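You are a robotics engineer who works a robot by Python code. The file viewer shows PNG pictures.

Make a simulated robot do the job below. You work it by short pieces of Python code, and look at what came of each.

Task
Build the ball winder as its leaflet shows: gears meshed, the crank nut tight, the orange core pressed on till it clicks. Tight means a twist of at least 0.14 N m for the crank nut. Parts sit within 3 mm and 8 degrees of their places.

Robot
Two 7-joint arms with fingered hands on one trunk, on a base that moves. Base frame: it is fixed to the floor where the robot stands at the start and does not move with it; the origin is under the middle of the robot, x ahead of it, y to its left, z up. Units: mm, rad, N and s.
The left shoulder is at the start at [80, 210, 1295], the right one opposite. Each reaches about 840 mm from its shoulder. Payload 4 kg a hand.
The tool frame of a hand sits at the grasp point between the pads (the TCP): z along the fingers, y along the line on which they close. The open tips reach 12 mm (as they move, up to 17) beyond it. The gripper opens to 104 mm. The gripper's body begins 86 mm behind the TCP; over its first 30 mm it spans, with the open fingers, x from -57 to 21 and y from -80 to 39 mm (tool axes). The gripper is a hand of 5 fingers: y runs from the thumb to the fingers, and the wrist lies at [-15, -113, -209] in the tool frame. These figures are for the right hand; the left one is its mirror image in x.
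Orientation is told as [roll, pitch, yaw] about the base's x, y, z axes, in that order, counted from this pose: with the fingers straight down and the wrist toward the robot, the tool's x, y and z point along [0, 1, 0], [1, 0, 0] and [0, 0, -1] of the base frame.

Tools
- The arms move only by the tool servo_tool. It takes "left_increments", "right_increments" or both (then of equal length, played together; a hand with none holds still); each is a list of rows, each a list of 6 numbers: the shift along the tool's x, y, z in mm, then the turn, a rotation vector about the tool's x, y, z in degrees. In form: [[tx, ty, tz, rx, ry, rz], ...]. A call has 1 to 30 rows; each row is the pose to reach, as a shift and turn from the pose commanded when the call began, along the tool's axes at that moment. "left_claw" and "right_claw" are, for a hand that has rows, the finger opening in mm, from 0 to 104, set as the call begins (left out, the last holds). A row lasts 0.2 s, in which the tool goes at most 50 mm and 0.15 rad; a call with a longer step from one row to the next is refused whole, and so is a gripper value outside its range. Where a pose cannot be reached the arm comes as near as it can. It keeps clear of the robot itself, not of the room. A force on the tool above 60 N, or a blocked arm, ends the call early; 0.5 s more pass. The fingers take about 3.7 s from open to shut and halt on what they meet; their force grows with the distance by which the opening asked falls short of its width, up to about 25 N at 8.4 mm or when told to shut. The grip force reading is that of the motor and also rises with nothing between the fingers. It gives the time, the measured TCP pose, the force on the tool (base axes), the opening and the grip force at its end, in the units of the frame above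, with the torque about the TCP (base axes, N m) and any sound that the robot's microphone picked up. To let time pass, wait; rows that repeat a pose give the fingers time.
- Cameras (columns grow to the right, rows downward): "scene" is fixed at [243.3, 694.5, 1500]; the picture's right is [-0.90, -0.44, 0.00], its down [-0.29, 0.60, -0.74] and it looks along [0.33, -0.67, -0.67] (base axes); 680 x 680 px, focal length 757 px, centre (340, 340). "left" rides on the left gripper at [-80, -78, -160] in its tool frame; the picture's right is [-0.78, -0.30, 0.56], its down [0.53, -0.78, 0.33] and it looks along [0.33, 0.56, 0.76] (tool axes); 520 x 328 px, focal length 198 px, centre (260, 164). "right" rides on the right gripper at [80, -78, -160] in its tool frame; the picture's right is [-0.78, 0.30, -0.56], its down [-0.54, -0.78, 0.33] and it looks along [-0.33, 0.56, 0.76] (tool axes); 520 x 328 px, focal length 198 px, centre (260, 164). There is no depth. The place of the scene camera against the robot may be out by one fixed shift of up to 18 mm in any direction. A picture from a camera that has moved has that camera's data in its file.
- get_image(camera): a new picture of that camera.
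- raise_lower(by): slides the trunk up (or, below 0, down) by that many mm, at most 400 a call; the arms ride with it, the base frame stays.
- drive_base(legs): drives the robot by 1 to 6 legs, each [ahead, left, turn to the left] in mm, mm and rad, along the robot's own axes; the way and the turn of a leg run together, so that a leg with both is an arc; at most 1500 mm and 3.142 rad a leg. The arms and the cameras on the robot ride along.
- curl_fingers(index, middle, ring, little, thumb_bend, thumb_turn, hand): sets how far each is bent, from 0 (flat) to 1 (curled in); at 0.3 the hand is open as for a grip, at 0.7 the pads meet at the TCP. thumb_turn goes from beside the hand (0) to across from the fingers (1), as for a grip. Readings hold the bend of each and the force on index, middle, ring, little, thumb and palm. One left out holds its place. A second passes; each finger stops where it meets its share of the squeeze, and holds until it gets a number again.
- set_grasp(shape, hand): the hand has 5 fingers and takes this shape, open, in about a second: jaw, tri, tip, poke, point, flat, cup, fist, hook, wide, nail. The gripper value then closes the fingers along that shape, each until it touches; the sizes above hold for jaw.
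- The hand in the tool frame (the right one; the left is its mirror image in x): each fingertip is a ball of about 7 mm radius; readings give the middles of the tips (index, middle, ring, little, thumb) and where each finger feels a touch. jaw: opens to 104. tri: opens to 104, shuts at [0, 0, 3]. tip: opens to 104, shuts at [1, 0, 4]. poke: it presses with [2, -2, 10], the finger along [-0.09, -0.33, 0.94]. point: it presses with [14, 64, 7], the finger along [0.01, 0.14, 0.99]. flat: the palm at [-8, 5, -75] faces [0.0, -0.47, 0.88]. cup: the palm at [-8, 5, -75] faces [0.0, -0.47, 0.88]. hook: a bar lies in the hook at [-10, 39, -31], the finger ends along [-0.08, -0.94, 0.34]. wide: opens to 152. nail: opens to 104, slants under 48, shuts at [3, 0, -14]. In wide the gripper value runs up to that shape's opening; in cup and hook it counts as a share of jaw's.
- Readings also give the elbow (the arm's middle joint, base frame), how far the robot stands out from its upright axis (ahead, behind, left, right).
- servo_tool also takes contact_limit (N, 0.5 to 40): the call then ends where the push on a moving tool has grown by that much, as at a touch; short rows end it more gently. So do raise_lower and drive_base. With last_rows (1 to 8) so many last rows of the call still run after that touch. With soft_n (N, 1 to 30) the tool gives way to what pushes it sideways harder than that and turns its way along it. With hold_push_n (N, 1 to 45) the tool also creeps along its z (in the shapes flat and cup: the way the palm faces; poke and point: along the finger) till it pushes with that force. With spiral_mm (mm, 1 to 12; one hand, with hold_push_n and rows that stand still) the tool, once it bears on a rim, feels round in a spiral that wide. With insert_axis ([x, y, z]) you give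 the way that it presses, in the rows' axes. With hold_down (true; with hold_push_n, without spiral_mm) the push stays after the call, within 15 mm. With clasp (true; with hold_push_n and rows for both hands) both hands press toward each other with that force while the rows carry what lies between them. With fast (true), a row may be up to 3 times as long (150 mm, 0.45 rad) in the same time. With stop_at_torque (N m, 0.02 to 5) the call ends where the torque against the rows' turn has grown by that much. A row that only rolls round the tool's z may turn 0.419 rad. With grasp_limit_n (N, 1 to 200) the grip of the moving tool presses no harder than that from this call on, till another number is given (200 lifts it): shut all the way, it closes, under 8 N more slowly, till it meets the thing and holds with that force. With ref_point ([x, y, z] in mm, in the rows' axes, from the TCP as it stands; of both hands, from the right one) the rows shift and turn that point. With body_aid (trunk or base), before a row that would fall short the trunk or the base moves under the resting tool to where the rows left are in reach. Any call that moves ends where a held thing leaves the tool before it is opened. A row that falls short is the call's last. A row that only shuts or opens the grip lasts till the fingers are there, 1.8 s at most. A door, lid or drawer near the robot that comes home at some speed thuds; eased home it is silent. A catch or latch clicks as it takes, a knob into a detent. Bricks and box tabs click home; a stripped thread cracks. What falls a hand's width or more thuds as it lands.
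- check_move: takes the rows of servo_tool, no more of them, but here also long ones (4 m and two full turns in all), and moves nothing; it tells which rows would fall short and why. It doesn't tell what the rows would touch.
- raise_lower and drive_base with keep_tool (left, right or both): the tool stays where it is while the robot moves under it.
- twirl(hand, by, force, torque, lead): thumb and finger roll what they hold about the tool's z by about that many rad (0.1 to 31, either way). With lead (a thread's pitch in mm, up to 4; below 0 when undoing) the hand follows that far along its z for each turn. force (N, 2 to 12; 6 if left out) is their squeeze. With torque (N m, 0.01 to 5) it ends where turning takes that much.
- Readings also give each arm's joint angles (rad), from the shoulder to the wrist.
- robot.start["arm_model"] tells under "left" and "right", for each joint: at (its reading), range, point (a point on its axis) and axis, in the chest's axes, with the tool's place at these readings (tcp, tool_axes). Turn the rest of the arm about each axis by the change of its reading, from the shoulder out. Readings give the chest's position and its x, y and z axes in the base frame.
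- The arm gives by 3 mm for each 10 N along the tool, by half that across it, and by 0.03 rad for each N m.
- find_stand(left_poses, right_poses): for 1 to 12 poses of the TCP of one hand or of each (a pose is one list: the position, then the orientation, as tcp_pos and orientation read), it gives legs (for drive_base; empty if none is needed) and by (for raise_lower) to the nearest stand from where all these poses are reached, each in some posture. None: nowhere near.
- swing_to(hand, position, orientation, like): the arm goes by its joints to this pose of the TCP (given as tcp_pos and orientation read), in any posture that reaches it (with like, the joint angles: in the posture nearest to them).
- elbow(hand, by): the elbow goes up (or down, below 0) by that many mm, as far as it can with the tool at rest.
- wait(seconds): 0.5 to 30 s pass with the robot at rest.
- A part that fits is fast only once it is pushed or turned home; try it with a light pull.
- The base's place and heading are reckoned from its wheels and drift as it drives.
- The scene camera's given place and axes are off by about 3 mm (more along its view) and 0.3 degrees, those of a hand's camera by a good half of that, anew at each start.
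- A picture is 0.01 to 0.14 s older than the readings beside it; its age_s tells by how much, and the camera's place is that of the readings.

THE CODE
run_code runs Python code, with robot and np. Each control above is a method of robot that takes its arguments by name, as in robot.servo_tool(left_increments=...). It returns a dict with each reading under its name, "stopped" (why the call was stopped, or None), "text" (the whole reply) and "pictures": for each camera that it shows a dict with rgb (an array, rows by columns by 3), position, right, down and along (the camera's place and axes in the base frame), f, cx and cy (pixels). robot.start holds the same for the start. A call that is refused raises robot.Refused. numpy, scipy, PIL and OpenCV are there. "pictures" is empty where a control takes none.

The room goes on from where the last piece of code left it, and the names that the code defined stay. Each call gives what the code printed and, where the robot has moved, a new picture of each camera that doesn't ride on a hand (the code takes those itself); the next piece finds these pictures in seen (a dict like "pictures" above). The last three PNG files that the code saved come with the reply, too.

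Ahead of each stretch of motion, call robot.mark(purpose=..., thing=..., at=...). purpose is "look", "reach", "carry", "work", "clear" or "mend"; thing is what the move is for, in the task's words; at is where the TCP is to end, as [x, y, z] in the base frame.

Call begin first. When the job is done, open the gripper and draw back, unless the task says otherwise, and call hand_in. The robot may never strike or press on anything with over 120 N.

Request:
begin()

```text
The code runs in /workdir/runs/start0.
t: 0.0
left_tcp_pos: [457.6, 250.5, 1062.4]
left_orientation: [0.001, 0.002, 0.001]
left_force: [-0.5, 0.4, -0.3]
left_moment: [-0.04, 0.05, -0.02]
left_width: 103.7
left_grasp_force: 0.1
left_shape: jaw
left_bend: [0.3, 0.3, 0.3, 0.3, 0.3, 0.97]
left_finger forces: [0.0, 0.0, 0.0, 0.0, 0.0, 0.0]
left_fingertips: [[-5.5, 58.2, 2.6], [11.3, 58.8, 4.2], [28.0, 60.3, -0.5], [43.1, 56.9, -18.2], [-0.2, -59.1, 1.3]]
left_joint angles: [0.216, 0.449, -0.01, 2.086, 0.134, -1.895, -0.12]
left_elbow: [188.5, 234.0, 1017.4]
right_tcp_pos: [469.0, -151.7, 1092.2]
right_orientation: [-0.001, 0.001, 0.0]
right_force: [0.7, 0.5, -0.6]
right_moment: [-0.02, 0.01, -0.01]
right_width: 103.7
right_grasp_force: 0.1
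right_shape: jaw
right_bend: [0.3, 0.3, 0.3, 0.3, 0.3, 0.97]
right_finger forces: [0.0, 0.0, 0.0, 0.1, 0.1, 0.1]
right_fingertips: [[6.1, 57.6, 2.1], [-11.2, 58.5, 3.3], [-27.9, 59.6, 0.6], [-43.8, 57.0, -18.7], [-0.2, -58.7, 2.6]]
right_joint angles: [0.049, 0.583, -0.239, 2.053, 0.014, -1.984, 0.206]
right_elbow: [226.5, -221.7, 1033.0]
trunk travel left (down, up): [-670.0, 170.0]
robot x, y, heading: [-2.2, -1.4, 0.002]
stands out: [545.0, 270.0, 312.0, 277.0]
chest position: [2.5, 1.5, 1295.0]
chest axes: [[1.0, 0.0, -0.0023], [0.0, 1.0, -0.0002], [0.0023, 0.0002, 1.0]]
at 0 s; pictures: scene
```

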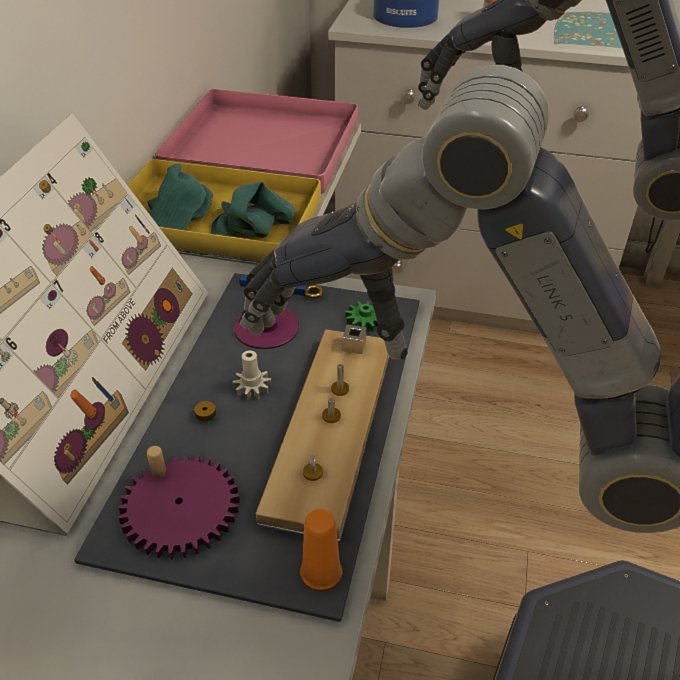

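```python
from PIL import Image
import json
print(robot.start.keys())
print({k:v for k,v in robot.start.items() if k not in ('pictures','text')})
pics={}
for c in ['scene','left','right']:
    r=robot.get_image(camera=c)
    p=r['pictures'][c]; pics[c]=p
    print(c,{k:v for k,v in p.items() if k!='rgb'})
def save(p,name,box=None,scale=2):
    im=Image.fromarray(p['rgb'] if isinstance(p,dict) else p)
    if box: im=im.crop(box)
    im=im.resize((int(im.width*scale),int(im.height*scale)),Image.LANCZOS)
    im.save(name)
save(pics['left'],'l.png',scale=2.5);save(pics['right'],'r.png',scale=2.5)
save(pics['scene'],'s.png',(0,100,230,550),4)
```

```text
dict_keys(['stopped', 'text', 't', 'left_tcp_pos', 'left_orientation', 'left_force', 'left_moment', 'left_width', 'left_grasp_force', 'left_shape', 'left_bend', 'left_finger forces', 'left_fingertips', 'left_joint angles', 'left_elbow', 'right_tcp_pos', 'right_orientation', 'right_force', 'right_moment', 'right_width', 'right_grasp_force', 'right_shape', 'right_bend', 'right_finger forces', 'right_fingertips', 'right_joint angles', 'right_elbow', 'trunk travel left (down, up)', 'robot x, y, heading', 'stands out', 'chest position', 'chest axes', 'pictures', 'arm_model'])
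{'stopped': None, 't': 0.0, 'left_tcp_pos': [457.6, 250.5, 1062.4], 'left_orientation': [0.001, 0.002, 0.001], 'left_force': [-0.5, 0.4, -0.3], 'left_moment': [-0.04, 0.05, -0.02], 'left_width': 103.7, 'left_grasp_force': 0.1, 'left_shape': 'jaw', 'left_bend': [0.3, 0.3, 0.3, 0.3, 0.3, 0.97], 'left_finger forces': [0.0, 0.0, 0.0, 0.0, 0.0, 0.0], 'left_fingertips': [[-5.5, 58.2, 2.6], [11.3, 58.8, 4.2], [28.0, 60.3, -0.5], [43.1, 56.9, -18.2], [-0.2, -59.1, 1.3]], 'left_joint angles': [0.216, 0.449, -0.01, 2.086, 0.134, -1.895, -0.12], 'left_elbow': [188.5, 234.0, 1017.4], 'right_tcp_pos': [469.0, -151.7, 1092.2], 'right_orientation': [-0.001, 0.001, 0.0], 'right_force': [0.7, 0.5, -0.6], 'right_moment': [-0.02, 0.01, -0.01], 'right_width': 103.7, 'right_grasp_force': 0.1, 'right_shape': 'jaw', 'right_bend': [0.3, 0.3, 0.3, 0.3, 0.3, 0.97], 'right_finger forces': [0.0, 0.0, 0.0, 0.1, 0.1, 0.1], 'right_fingertips': [[6.1, 57.6, 2.1], [-11.2, 58.5, 3.3], [-27.9, 59.6, 0.6], [-43.8, 57.0, -18.7], [-0.2, -58.7, 2.6]], 'right_joint angles': [0.049, 0.583, -0.239, 2.053, 0.014, -1.984, 0.206], 'right_elbow': [226.5, -221.7, 1033.0], 'trunk travel left (down, up)': [-670.0, 170.0], 'robot x, y, heading': [-2.2, -1.4, 0.002], 'stands out': [545.0, 270.0, 312.0, 277.0], 'chest position': [2.5, 1.5, 1295.0], 'chest axes': [[1.0, 0.0, -0.0023], [0.0, 1.0, -0.0002], [0.0023, 0.0002, 1.0]], 'arm_model': {'left': {'at': [0.21572, 0.4482, -0.01047, 2.08619, 0.13456, -1.89473, -0.11973], 'range': [[-1.8675, 1.8675], [-1.15192, 2.16421], [-2.56563, 2.56563], [0.03491, 2.56563], [-2.86234, 2.86234], [-2.00713, 2.00713], [-3.00197, 3.00197]], 'point': [[76.8, 209.7, 70.3], [77.0, 209.7, 0.3], [115.3, 218.1, -80.7], [187.0, 233.9, -278.4], [224.4, 241.4, -188.1], [338.1, 264.5, -20.3], [380.4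, 264.5, -76.0]], 'axis': [[-0.0023, -0.0002, 1.0], [0.214, -0.9768, 0.0003], [-0.4254, -0.093, 0.9002], [0.2049, -0.9788, -0.0042], [-0.5573, -0.1131, -0.8226], [0.0951, -0.9929, 0.072], [-0.6047, -0.0001, 0.7965]], 'slides': [False, False, False, False, False, False, False], 'tcp': [452.3, 249.5, -229.1], 'tool_axes': [[0.0, 1.0, 0.0002], [1.0, 0.0, 0.0036], [0.0036, 0.0002, -1.0]]}, 'right': {'at': [0.04887, 0.58259, -0.23963, 2.05251, 0.01466, -1.98374, 0.20543], 'range': [[-1.8675, 1.8675], [-1.15192, 2.16421], [-2.56563, 2.56563], [0.03491, 2.56563], [-2.86234, 2.86234], [-2.00713, 2.00713], [-3.00197, 3.00197]], 'point': [[76.8, -210.3, 70.2], [77.0, -210.3, 0.2], [126.6, -212.7, -74.8], [226.0, -222.2, -260.6], [253.9, -205.6, -168.1], [350.1, -167.4, 7.7], [392.5, -167.4, -48.1]], 'axis': [[0.0023, 0.0002, -1.0], [-0.0488, -0.9988, -0.0003], [0.5515, -0.0267, -0.8337], [0.1502, -0.98, 0.1307], [0.4716, 0.1872, 0.8617], [0.1629, -0.9789, 0.1235], [0.6045, 0.0001, -0.7966]], 'slides': [False, False, False, False, False, False, False], 'tcp': [464.3, -152.4, -201.1], 'tool_axes': [[-0.0005, 1.0, -0.0003], [1.0, 0.0005, 0.0034], [0.0034, -0.0003, -1.0]]}}}
scene {'position': array([ 243.3,  694.5, 1500. ]), 'right': array([-0.899, -0.438,  0.   ]), 'down': array([-0.2936,  0.6027, -0.742 ]), 'along': array([ 0.325 , -0.667 , -0.6704]), 'f': 757.3, 'cx': 340.0, 'cy': 340.0, 'age_s': 0.101}
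left {'position': array([ 380.2,  170. , 1223.8]), 'right': array([-0.2964, -0.7757, -0.5572]), 'down': array([-0.778 ,  0.5345, -0.3303]), 'along': array([ 0.5541,  0.3356, -0.7618]), 'f': 197.9, 'cx': 260.0, 'cy': 164.0, 'age_s': 0.095}
right {'position': array([ 391. ,  -72. , 1252.7]), 'right': array([ 0.2973, -0.776 ,  0.5563]), 'down': array([-0.7775, -0.5349, -0.3307]), 'along': array([ 0.5542, -0.3342, -0.7624]), 'f': 197.9, 'cx': 260.0, 'cy': 164.0, 'age_s': 0.115}
at 0 s; pictures: l.png, r.png, s.png
```

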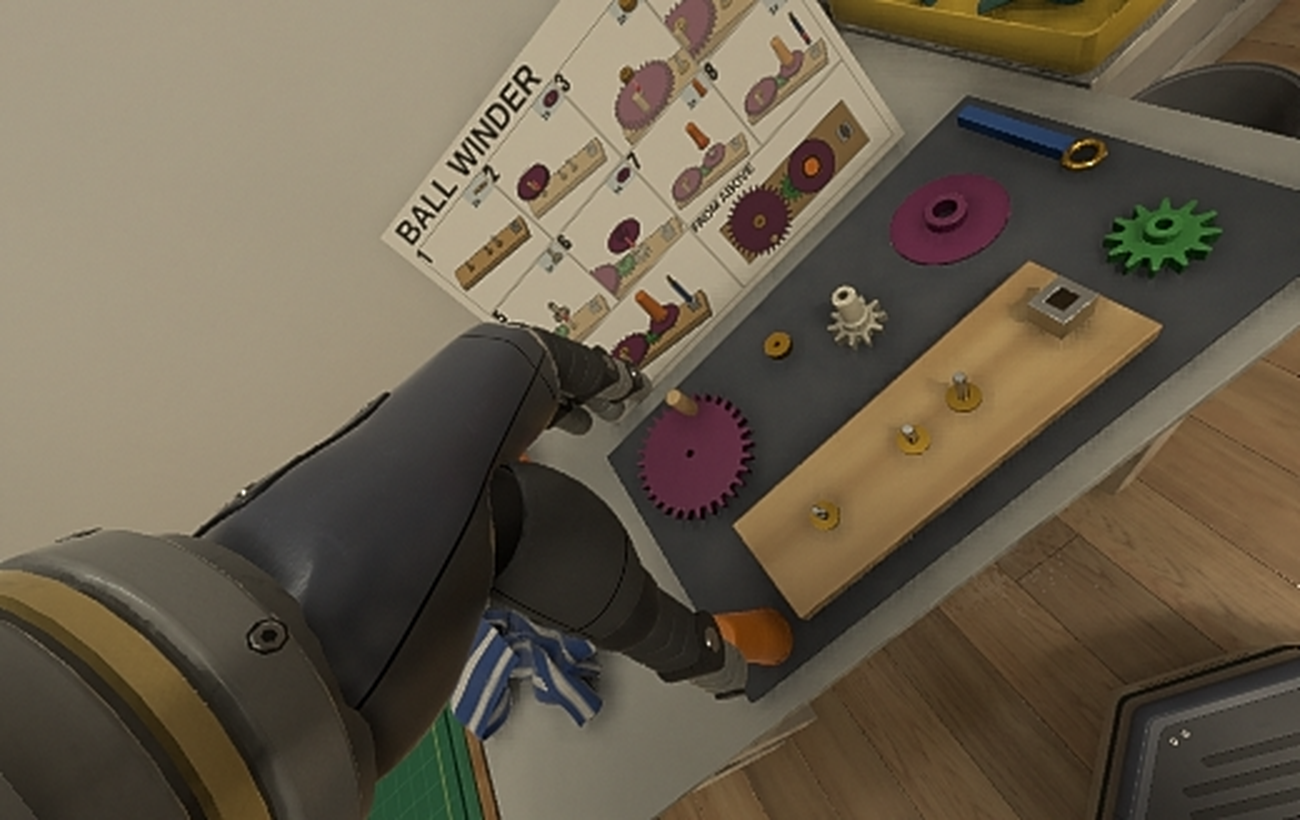

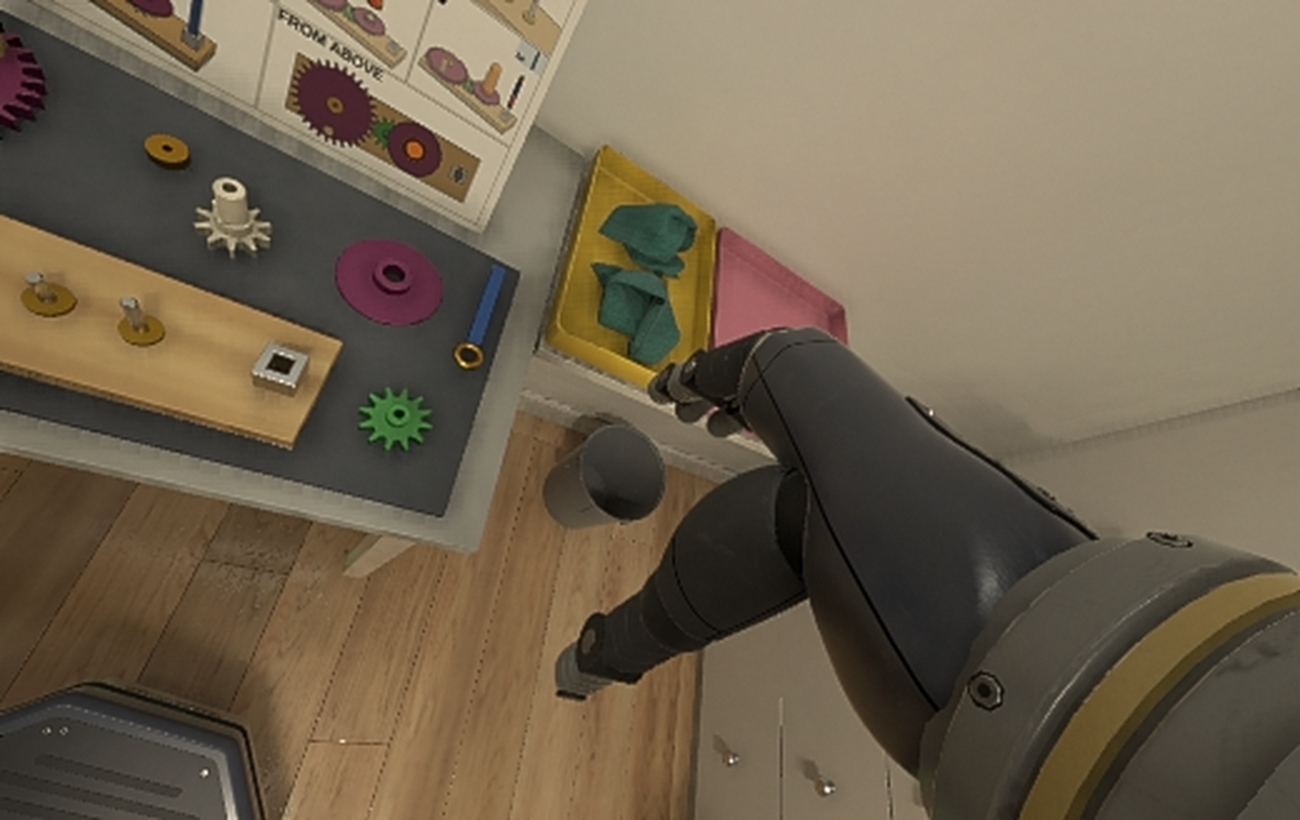

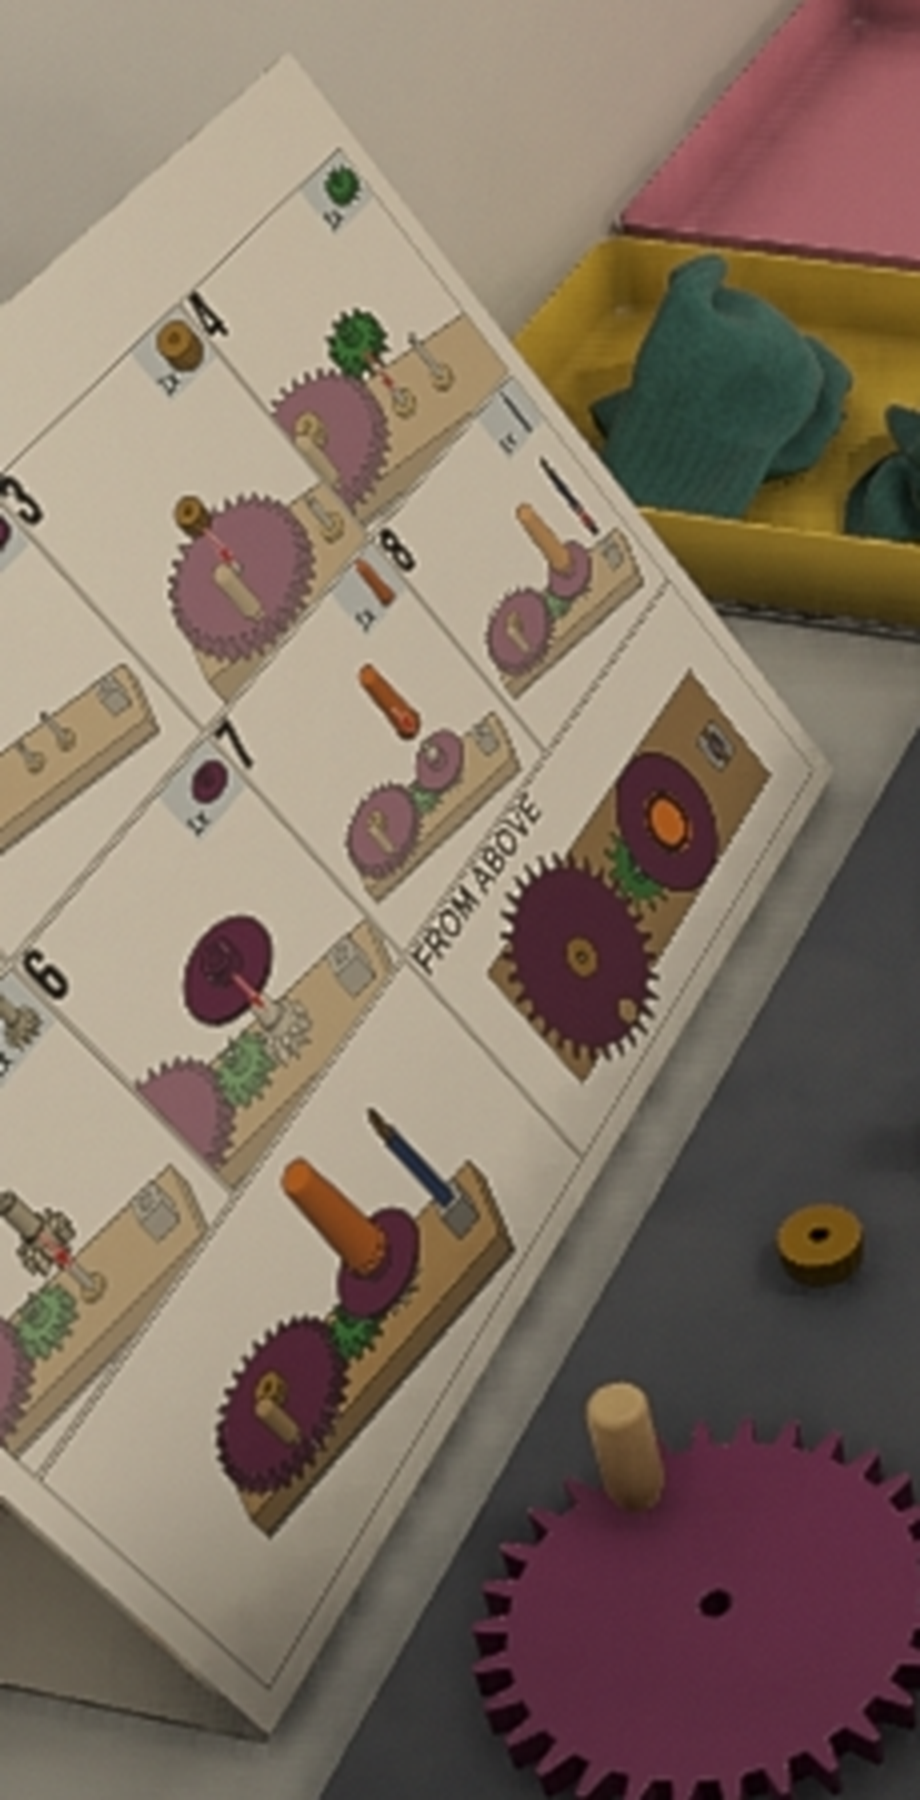

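```python
import cv2
from PIL import ImageDraw
def grab(c,n=6):
    acc=[]
    for i in range(n):
        p=robot.get_image(camera=c)['pictures'][c]; acc.append(p['rgb'].astype(float))
    p=dict(p); p['rgb']=np.clip(np.mean(acc,0),0,255).astype(np.uint8); p['sd']=np.std(acc,0).mean()
    return p
def ray(p,u,v):
    d=np.array(p['along'])+np.array(p['right'])*(u-p['cx'])/p['f']+np.array(p['down'])*(v-p['cy'])/p['f']
    return np.array(p['position'],float),d/np.linalg.norm(d)
def onz(p,u,v,z):
    o,d=ray(p,u,v); return o+d*(z-o[2])/d[2]
def proj(p,X):
    X=np.array(X,float)-p['position']
    z=X@p['along']
    return np.stack([p['cx']+p['f']*(X@p['right'])/z,p['cy']+p['f']*(X@p['down'])/z],-1)
def tri(*obs):
    A=np.zeros((3,3));b=np.zeros(3);R=[]
    for p,u,v in obs:
        o,d=ray(p,u,v);M=np.eye(3)-np.outer(d,d);A+=M;b+=M@o;R.append((o,M))
    X=np.linalg.solve(A,b)
    return X,[round(float(np.linalg.norm(M@(X-o))),1) for o,M in R]
def zoom(p,name,box,scale=6,grid=10,gain=1.0,pts=None):
    a=np.clip(p['rgb'].astype(float)*gain,0,255).astype(np.uint8)
    im=Image.fromarray(a).crop(box)
    im=im.resize((int(im.width*scale),int(im.height*scale)),Image.BICUBIC)
    d=ImageDraw.Draw(im)
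    if grid:
        for u in range((box[0]//grid+1)*grid,box[2],grid):
            x=(u-box[0])*scale; d.line([(x,0),(x,6)],fill=(255,255,0)); d.text((x+2,6),str(u),fill=(255,255,0))
        for v in range((box[1]//grid+1)*grid,box[3],grid):
            y=(v-box[1])*scale; d.line([(0,y),(6,y)],fill=(255,255,0)); d.text((8,y-4),str(v),fill=(255,255,0))
    if pts is not None:
        for (u,v) in np.array(pts).reshape(-1,2):
            x=(u-box[0])*scale;y=(v-box[1])*scale
            d.ellipse([x-1.5,y-1.5,x+1.5,y+1.5],fill=(0,255,255))
    im.save(name)
P0={c:grab(c,8) for c in ['scene','left','right']}
print([P0[c]['sd'] for c in P0])
zoom(P0['scene'],'s.png',(180,260,420,500),5,20,1.3)
zoom(P0['scene'],'s2.png',(100,400,370,620),5,20,1.3)
zoom(P0['left'],'l.png',(150,0,370,160),6,20,1.3)
```

```text
[np.float64(0.6904420060429467), np.float64(5.863216337975415), np.float64(3.158961695987592)]
at 0 s; pictures: s.png, s2.png, l.png
```

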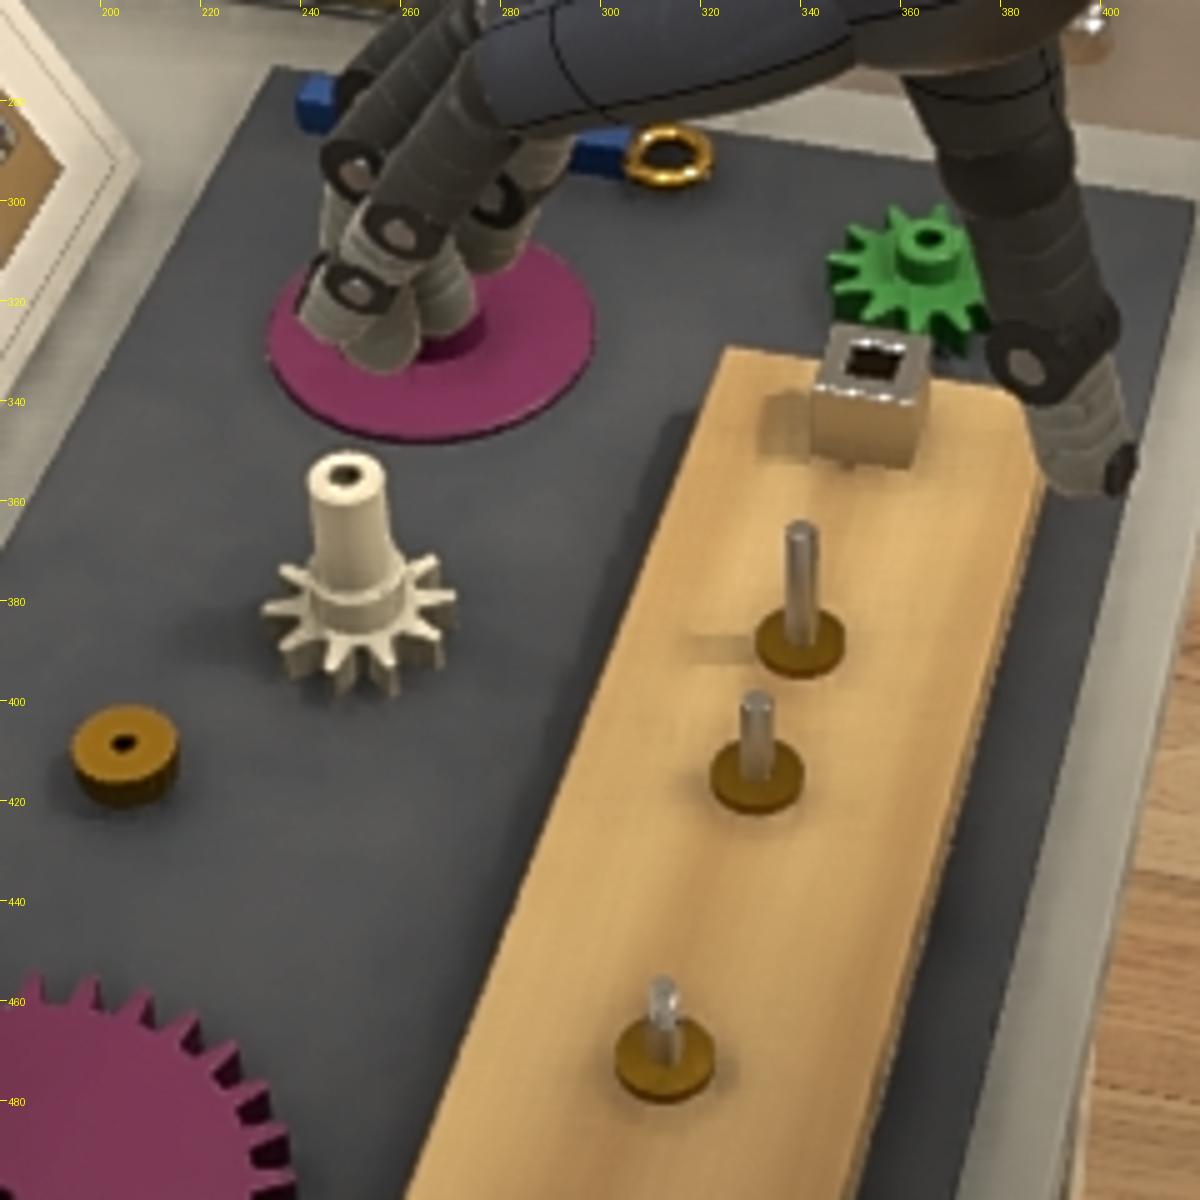

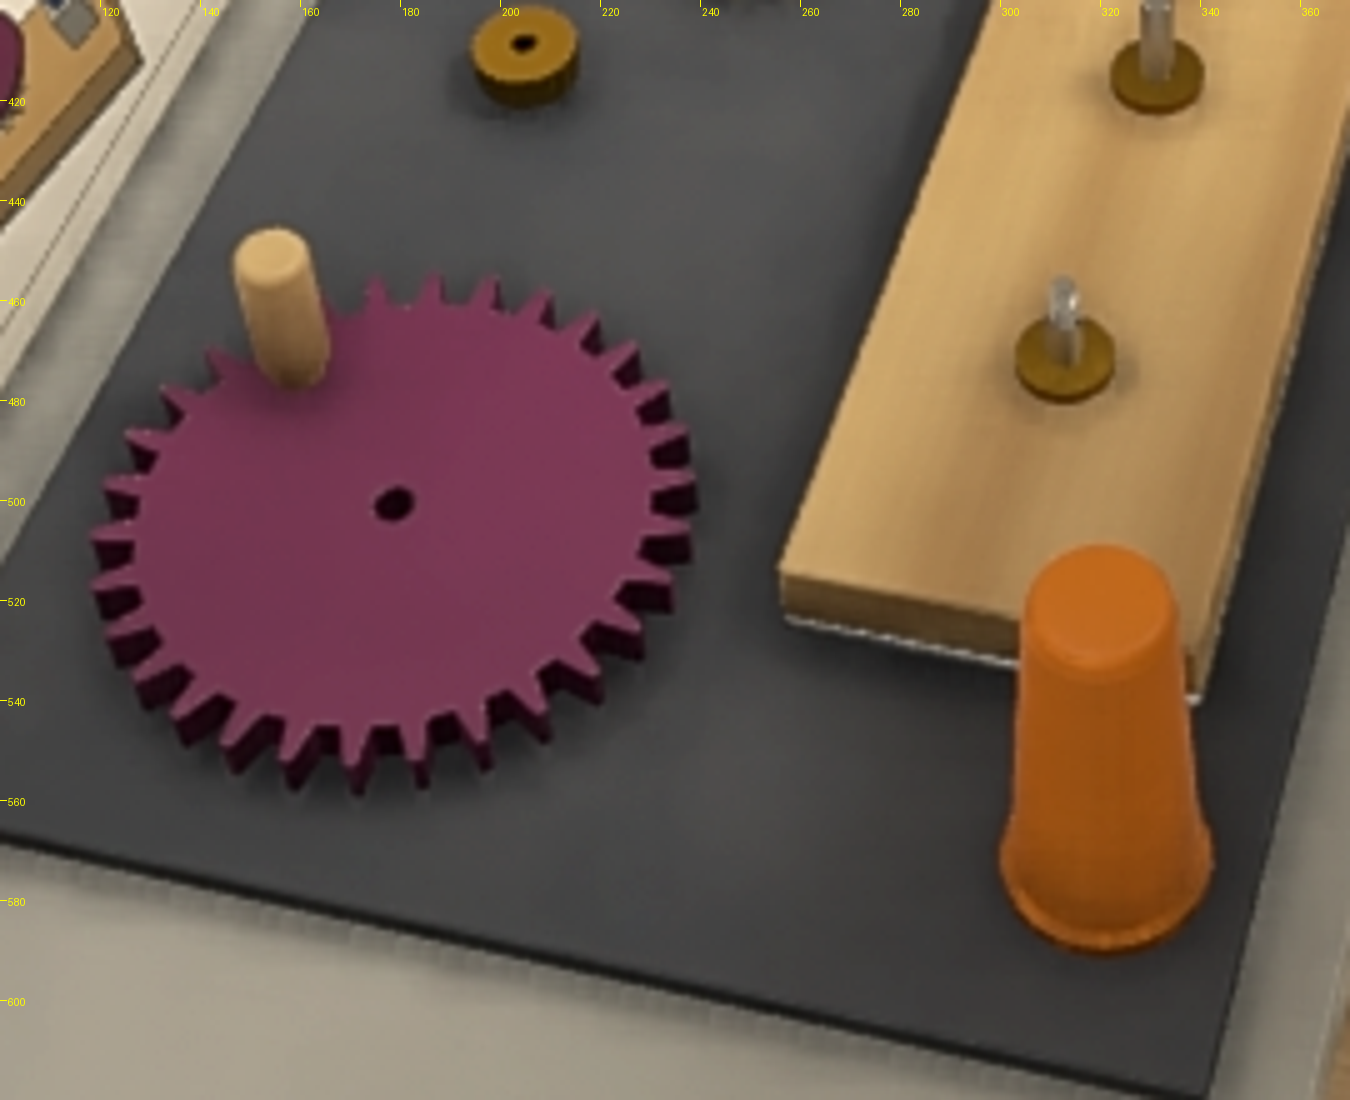

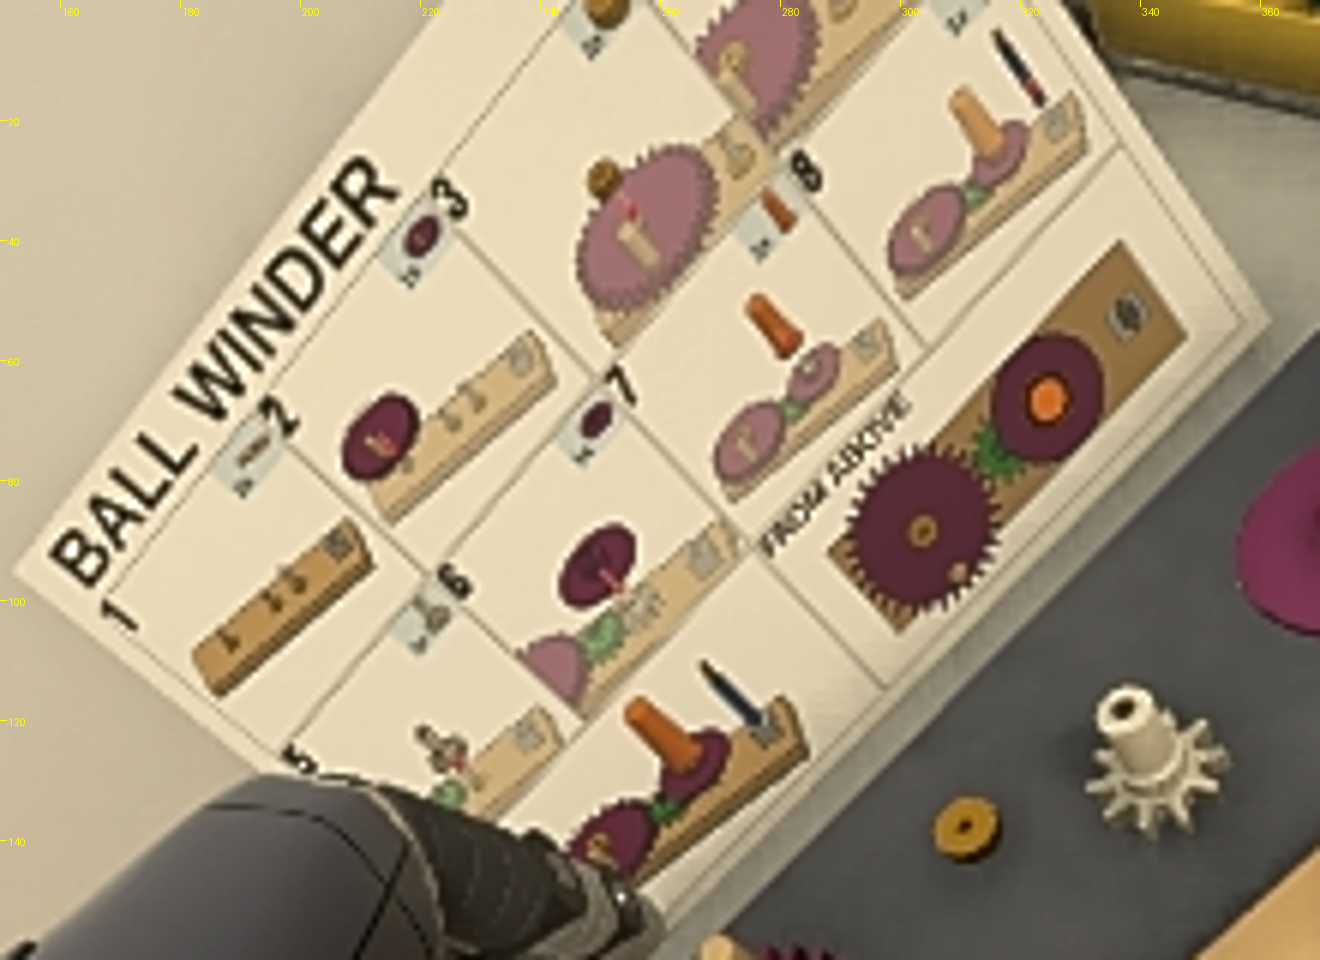

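```python
zoom(P0['scene'],'s.png',(110,260,200,380),10,10,1.3)
zoom(P0['left'],'l.png',(240,20,520,290),5,20,1.3)
zoom(P0['right'],'r.png',(0,0,230,200),6,20,1.3)
```

```text
at 0 s; pictures: s.png, l.png, r.png
```

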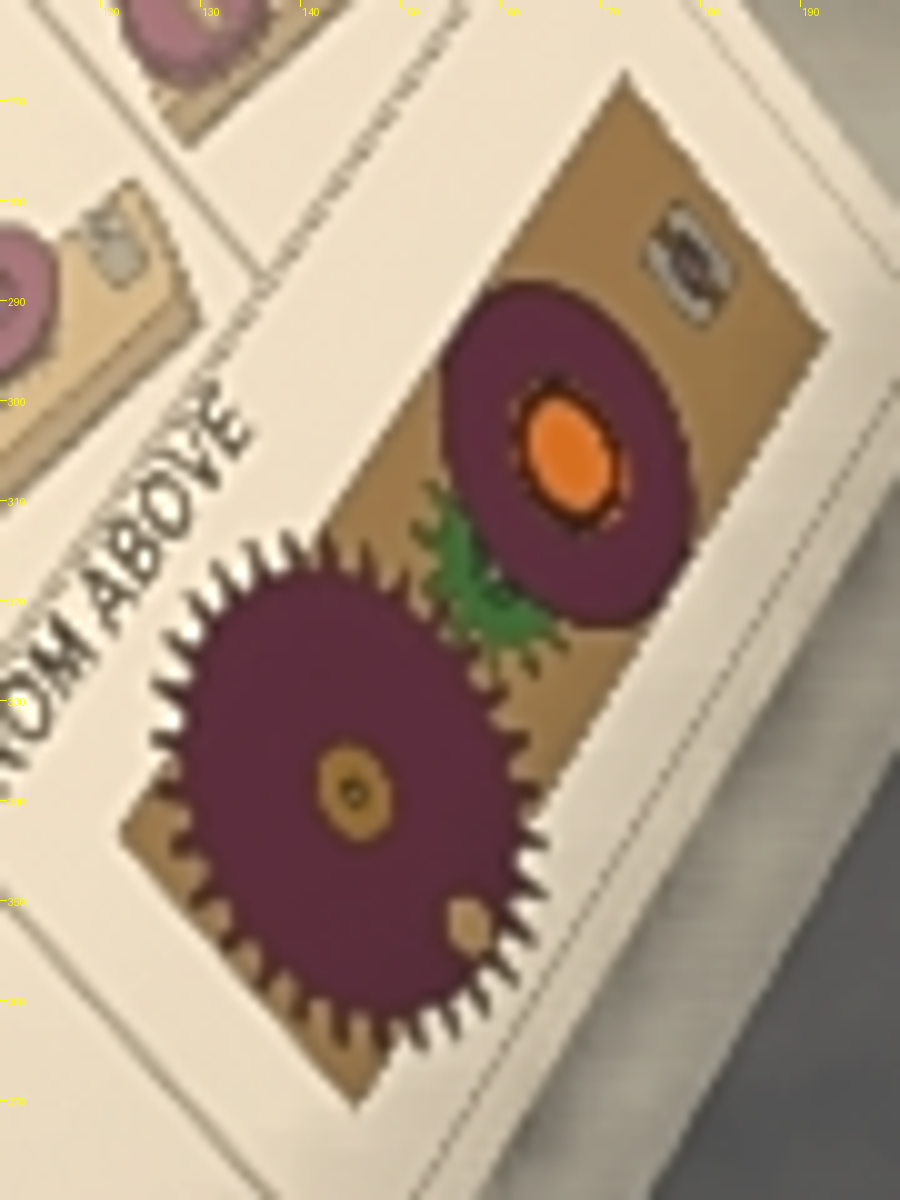

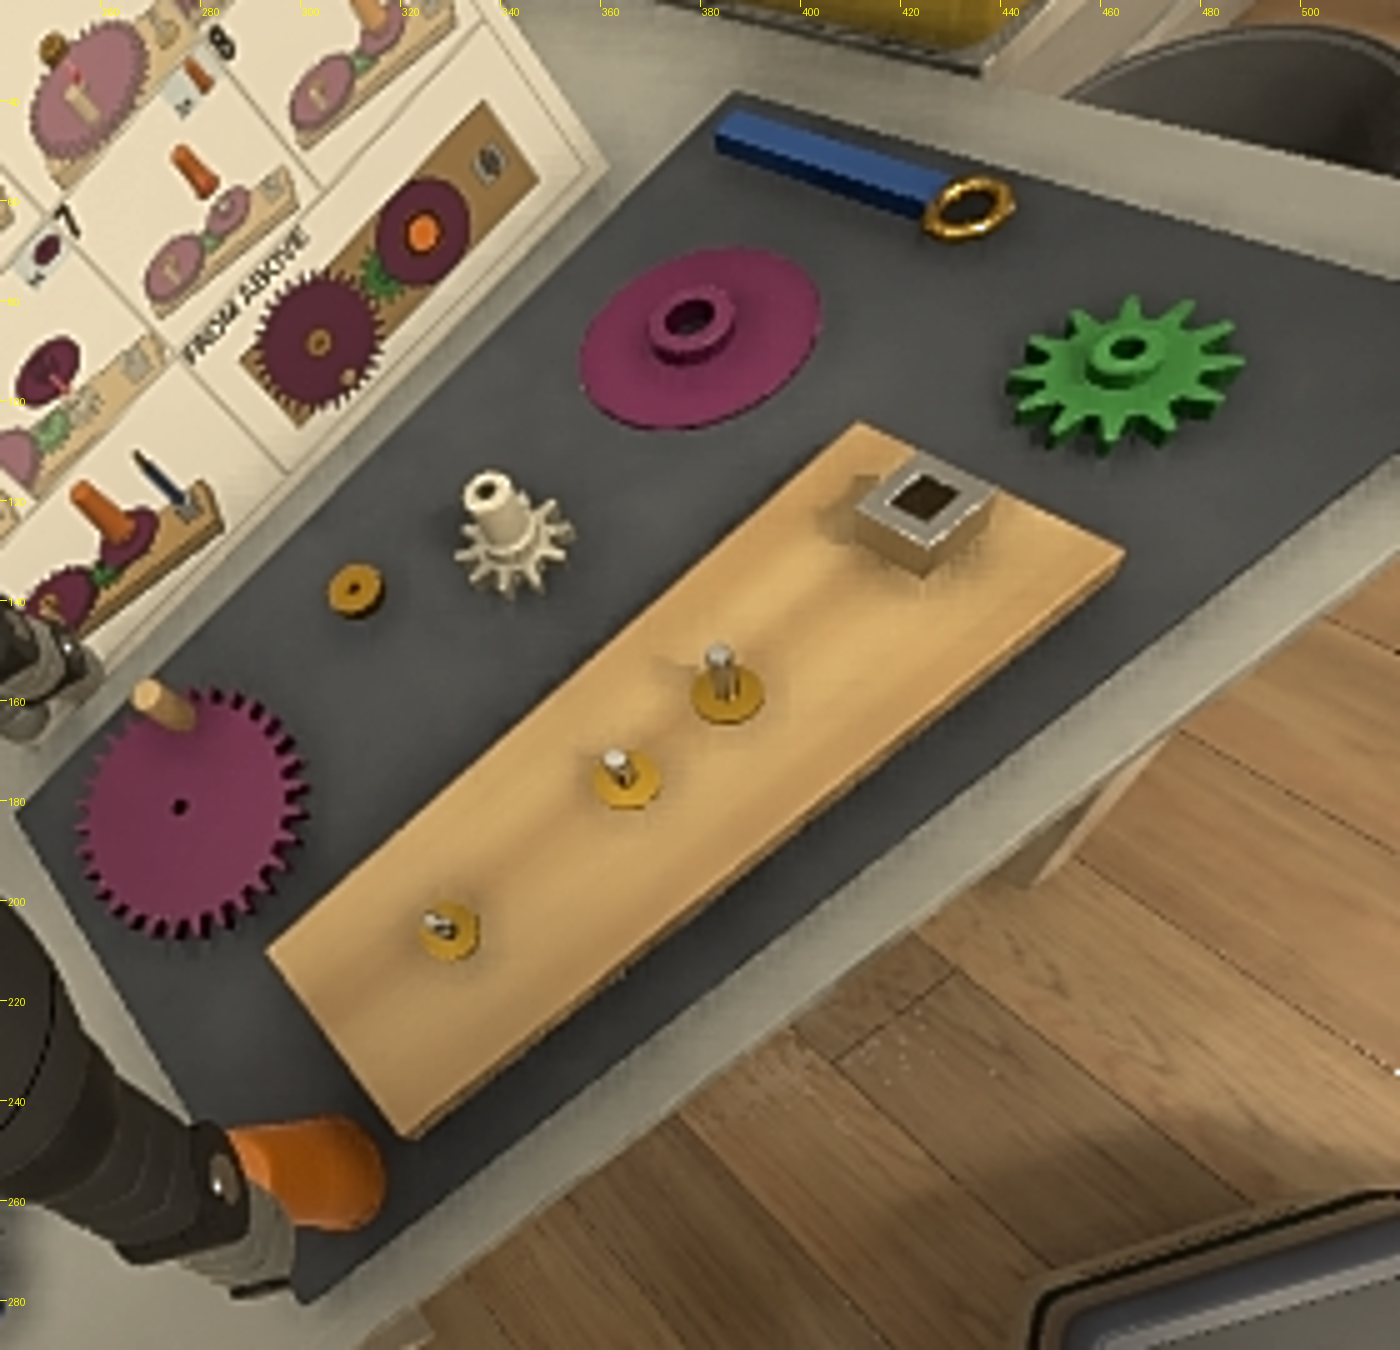

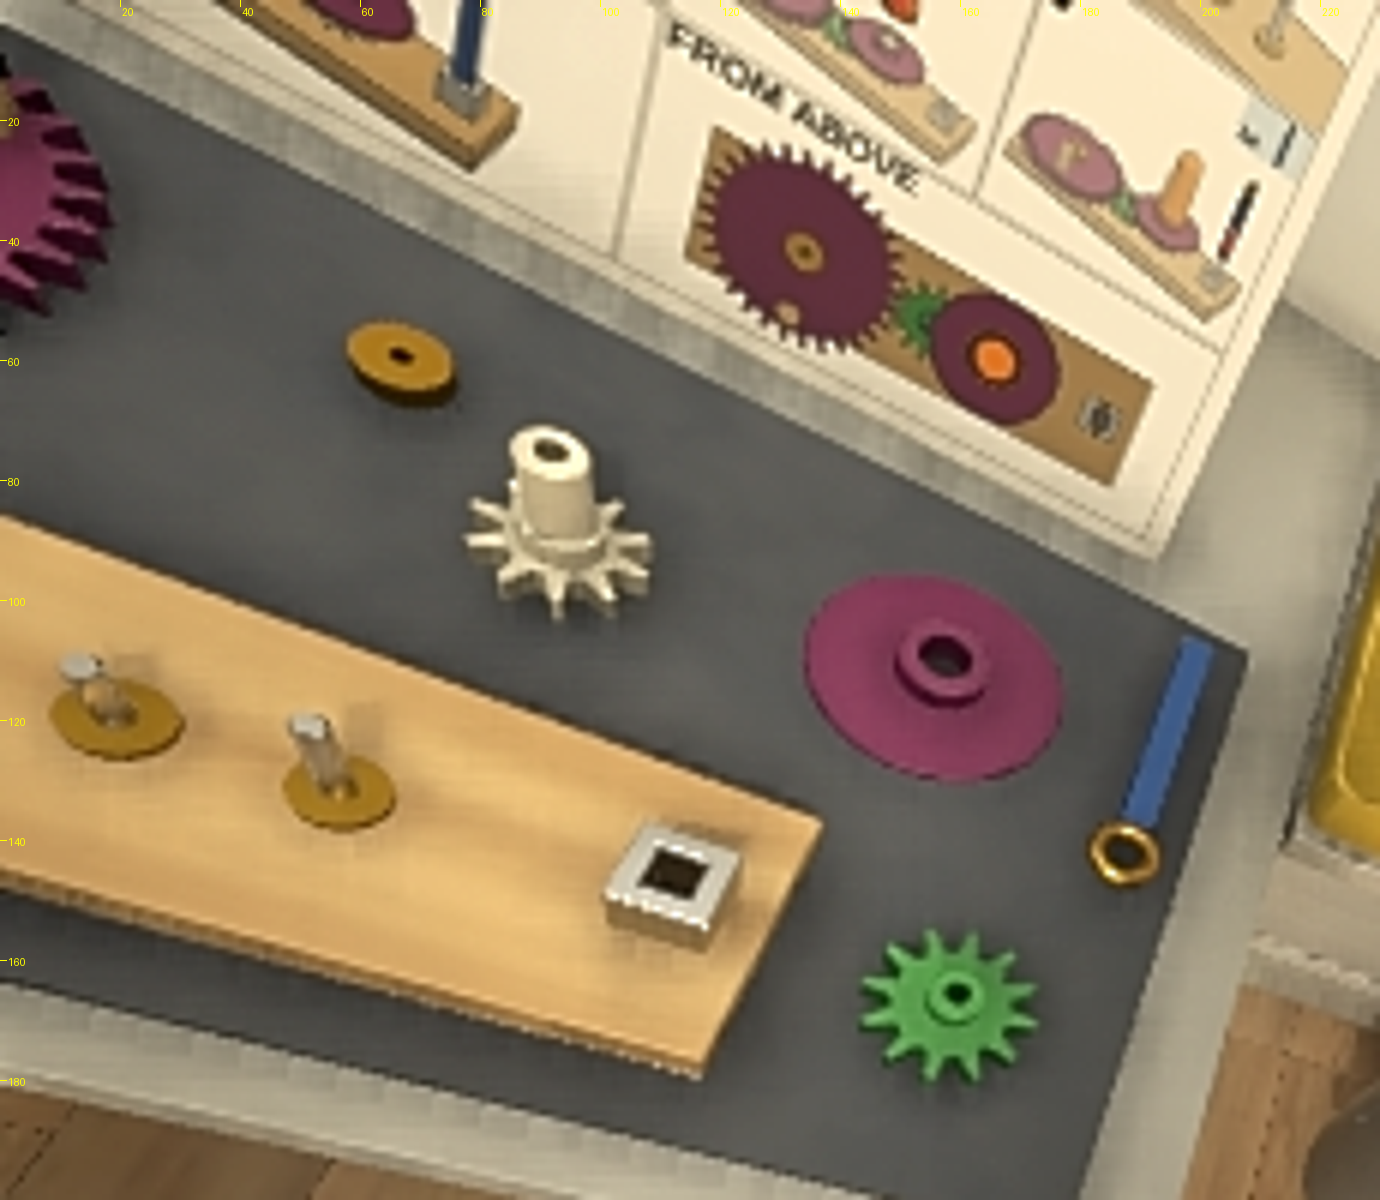

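```python
S,L,R=P0['scene'],P0['left'],P0['right']
obs={
'nut':((204.8,408.6),(310.6,137.6),(66.8,59.2)),
'spin':((249.2,354.8),(337.2,118),(91.7,75)),
'pin3':((340.2,365.6),(383.8,150.8),(51.5,120.8)),
'pin2':((331.4,399.8),(363,172),(13.5,110.8)),
'stud':((312.6,456.8),(326.4,204),None),
'w3':((340,388),(385.4,158.8),(56.5,132)),
'w2':((331.4,414.6),(365.4,175.8),(19.3,119.5)),
'w1':((313,471.2),(329.8,206.2),None),
'sock':((354.8,332.4),(424.8,119.6),(112.3,146)),
'green':((365.6,307.6),(465.6,89.6),(159.7,165.3)),
'ring':((313.6,291.4),(433.6,61.6),(187.3,142.2)),
'big':((178.8,500.6),(276,181.2),None),
'handle':((154.4,450.8),(269.6,159),None),
'disc':(None,(378,83.2),(157.3,109.3)),
'matFR':((180+272/5,260+66/5),(240+735/5,20+91/5),(1247/6,652/6)),
'boardFR':((180+726/5,260+346/5),(240+858/5,20+421/5),(823/6,822/6)),
'boardFL':((100+778/5,400+567/5),(240+266/5,20+951/5),None),
'boardNR':(None,(240+1126/5,20+551/5),(703/6,1060/6)),
}
for k,(s,l,r) in obs.items():
    out=k
    if l and r:
        X,e=tri((L,*l),(R,*r)); out+=f' LR {X.round(1)} {e}'
        if s: out+=f' sceneres {(np.array(s)-proj(S,X)).round(1)}'
    o=[(p,*q) for p,q in zip((S,L,R),(s,l,r)) if q]
    X,e=tri(*o); out+=f' ALL {X.round(1)} {e}'
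    print(out)
```

```text
nut LR [653.1 200.9 817.5] [1.7, 1.7] sceneres [-9.9 -4.3] ALL [658.8 202.1 816.4] [8.4, 2.5, 6.0]
spin LR [627.9 133.1 860.2] [1.5, 1.5] sceneres [-9.3 -4.4] ALL [633.2 133.9 859.3] [8.1, 2.6, 5.7]
pin3 LR [516.3 109.3 867.8] [1.4, 1.4] sceneres [-8.9 -4.8] ALL [520.1 109.7 869.1] [8.1, 2.7, 5.4]
pin2 LR [506.3 153.8 855.7] [1.1, 1.1] sceneres [-8.9 -4.9] ALL [510.  154.1 857.2] [7.9, 2.8, 5.1]
stud ALL [493.5 237.3 856.3] [5.5, 5.5]
w3 LR [515.9 109.6 830.9] [1.6, 1.6] sceneres [-9.1 -4.2] ALL [519.9 110.1 831.7] [8.2, 2.5, 5.7]
w2 LR [505.7 153.3 832.2] [1.5, 1.5] sceneres [-9.5 -3.6] ALL [509.9 154.1 832.2] [8.0, 2.6, 5.5]
w1 ALL [493.6 237.8 832.4] [5.3, 5.3]
sock LR [533.9  31.  851.6] [1.9, 1.9] sceneres [-8.1 -4.4] ALL [537.6  31.3 852.8] [7.9, 2.1, 5.8]
green LR [554.8 -49.2 826.3] [1.3, 1.3] sceneres [-7.4 -3.7] ALL [558.6 -49.  826.9] [7.6, 2.5, 5.2]
ring LR [644.6 -67.2 811.3] [1.6, 1.6] sceneres [-7.7 -3.3] ALL [650.2 -67.8 809.5] [7.8, 2.6, 5.6]
big ALL [612.6 327.1 815.3] [5.5, 5.5]
handle ALL [652.9 305.8 853.7] [6.1, 6.1]
disc LR [669.1  25.6 822. ] [1.8, 1.8] ALL [669.1  25.6 822. ] [1.8, 1.8]
matFR LR [773.4 -60.8 804.9] [1.7, 1.7] sceneres [-9.  -3.7] ALL [782.9 -62.3 800.6] [8.6, 3.1, 6.4]
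boardFR LR [583.6  16.7 826.4] [1.6, 1.6] sceneres [-8.  -4.4] ALL [587.8  16.9 827. ] [8.1, 2.5, 5.7]
boardFL ALL [523.2 311.3 828.2] [5.8, 5.8]
boardNR LR [496.3  -3.  827.2] [1.2, 1.2] ALL [496.3  -3.  827.2] [1.2, 1.2]
at 0 s; pictures: none, as the robot has not moved
```

```python
from scipy.spatial.transform import Rotation as Rot, Slerp
from scipy.optimize import least_squares
for c in P0: P0[c]['cam']=c
_g=grab
def grab(c,n=6):
    p=_g(c,n); p['cam']=c; return p
CAL={c:np.zeros(6) for c in ['scene','left','right']}
def cor(p,d=None):
    d=CAL[p['cam']] if d is None else d
    A=np.stack([p['right'],p['down'],p['along']],1).astype(float)
    U,_,Vt=np.linalg.svd(A);A=U@Vt
    q=dict(p);q['position']=np.array(p['position'])+A@d[:3]
    B=A@Rot.from_rotvec(np.radians(d[3:])).as_matrix()
    q['right'],q['down'],q['along']=B.T
    return q
OBS=[]
for k,t in obs.items():
    for p,q in zip((S,L,R),t):
        if q: OBS.append((k,p,q,0.35 if k not in('matFR','boardFR','boardFL','boardNR','ring') else 0.7))
PT={}
PRI={}
def BA(show=True):
    names=sorted({o[0] for o in OBS}); cams=['scene','left','right']
    x0=[CAL[c] for c in cams]
    for n in names:
        if n not in PT: PT[n]=tri(*[(cor(p),*q) for k,p,q,s in OBS if k==n])[0] if n not in PRI else np.array(PRI[n][0],float)
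        x0.append(PT[n])
    x0=np.concatenate(x0)
    sig=np.array([10,10,10,.25,.25,.25]+[1.3,1.3,1.8,.15,.15,.15]*2)
    def f(x):
        r=[x[:18]/sig];cache={}
        for k,p,q,s in OBS:
            if id(p) not in cache:
                i=cams.index(p['cam']);cache[id(p)]=cor(p,x[6*i:6*i+6])
            j=18+3*names.index(k)
            r.append((proj(cache[id(p)],x[j:j+3])-q)/s)
        for n,(v,s) in PRI.items():
            if n in names:
                j=18+3*names.index(n); r.append((x[j:j+3]-v)/s)
        return np.concatenate(r)
    s=least_squares(f,x0,loss='soft_l1',f_scale=2)
    for i,c in enumerate(cams): CAL[c]=s.x[6*i:6*i+6]
    for i,n in enumerate(names): PT[n]=s.x[18+3*i:21+3*i]
    r=f(s.x)[18:18+2*len(OBS)].reshape(-1,2)
    if show:
        for c in cams: print(c,CAL[c].round(2))
        for n in names: print(n,PT[n].round(1),[(o[1]['cam'][0],(r[i]*o[3]).round(1).tolist()) for i,o in enumerate(OBS) if o[0]==n])
BA()
def topview(p,c,z,half=70,s=6,gain=1.4):
    q=cor(p); n=int(2*half*s)
    j,i=np.meshgrid(np.arange(n),np.arange(n))
    X=np.stack([c[0]+half-(i+.5)/s,c[1]+half-(j+.5)/s,np.full(i.shape,float(z))],-1)
    uv=proj(q,X.reshape(-1,3)).reshape(n,n,2).astype(np.float32)-0.5
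    a=cv2.remap(p['rgb'],uv[...,0],uv[...,1],cv2.INTER_CUBIC)
    return np.clip(a*gain,0,255).astype(np.uint8)
def tv(ps,c,z,name,half=70,s=5,circles=(),gain=1.4):
    ims=[]
    for p in ps:
        a=np.ascontiguousarray(topview(p,c,z,half,s,gain)); n=a.shape[0]
        for r in circles: cv2.circle(a,(int(n/2*16-8),int(n/2*16-8)),int(r*s*16),(0,255,255),1,cv2.LINE_AA,4)
        ims.append(a)
    Image.fromarray(np.hstack(ims)).save(name)
tv([S,L],PT['big'],PT['big'][2],'a.png',75,5,(4.5,55,64))
tv([S,L,R],PT['green'],PT['big'][2],'b.png',35,7,(19,28))
Sc=cor(S)
print('leaflet corners',onz(Sc,67,533,803),onz(Sc,208,292,803))
print('core base',onz(Sc,321.4,571,807))
print('mat',onz(Sc,75,561,805),onz(Sc,341,620,805),onz(Sc,419,300,805))
```

```text
scene [ 8.99  7.41  3.96  0.05  0.05 -0.12]
left [ 0.3   0.57  0.06 -0.07 -0.01  0.11]
right [ 0.52 -0.67 -0.03  0.06  0.07  0.06]
big [605.1 326.6 814.7] [('s', [-0.0, -0.0]), ('l', [0.1, 0.1])]
boardFL [516.9 311.2 826.6] [('s', [0.1, 0.0]), ('l', [-0.1, -0.1])]
boardFR [584.5  16.9 825. ] [('s', [0.0, 0.1]), ('l', [0.1, -0.1]), ('r', [-0.0, -0.1])]
boardNR [496.9  -3.  825.3] [('l', [-0.1, -0.1]), ('r', [-0.1, 0.2])]
disc [670.6  25.6 820. ] [('l', [0.1, 0.1]), ('r', [0.0, -0.1])]
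green [555.6 -49.5 824. ] [('s', [-0.1, -0.1]), ('l', [-0.0, -0.0]), ('r', [-0.1, 0.2])]
handle [645.1 305.3 853.5] [('s', [0.1, 0.1]), ('l', [-0.2, -0.3])]
matFR [777.8 -61.9 800.7] [('s', [0.3, 0.1]), ('l', [-0.4, -0.0]), ('r', [0.3, 0.0])]
nut [654.5 201.6 815.7] [('s', [-0.0, -0.0]), ('l', [0.1, 0.1]), ('r', [-0.0, -0.0])]
pin2 [506.8 154.2 854.8] [('s', [-0.2, -0.0]), ('l', [0.1, -0.2]), ('r', [-0.1, 0.2])]
pin3 [516.9 109.8 866.7] [('s', [0.0, 0.1]), ('l', [0.0, -0.1]), ('r', [-0.0, -0.0])]
ring [646.5 -67.9 807.8] [('s', [0.0, -0.2]), ('l', [-0.1, 0.2]), ('r', [0.1, 0.2])]
sock [534.6  31.3 850.3] [('s', [-0.1, 0.0]), ('l', [0.2, 0.2]), ('r', [0.1, -0.3])]
spin [629.1 133.7 858.3] [('s', [-0.1, -0.1]), ('l', [0.0, 0.1]), ('r', [-0.0, 0.1])]
stud [487.6 237.3 853.7] [('s', [0.1, 0.0]), ('l', [-0.1, -0.1])]
w1 [487.5 237.9 829.8] [('s', [-0.0, -0.0]), ('l', [0.0, 0.1])]
w2 [506.6 154.3 829.9] [('s', [0.0, -0.1]), ('l', [-0.2, 0.2]), ('r', [0.1, 0.0])]
w3 [516.8 110.2 829.2] [('s', [0.1, 0.0]), ('l', [-0.0, 0.0]), ('r', [0.1, -0.2])]
leaflet corners [693.54523109 406.69815185 803.        ] [786.90093096  -3.65309521 803.        ]
core base [430.29093867 330.39067847 807.        ]
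mat [662.25427676 429.95605459 805.        ] [390.06378151 367.81967789 805.        ] [ 502.72702705 -119.91707527  805.        ]
at 0 s; pictures: a.png, b.png
```

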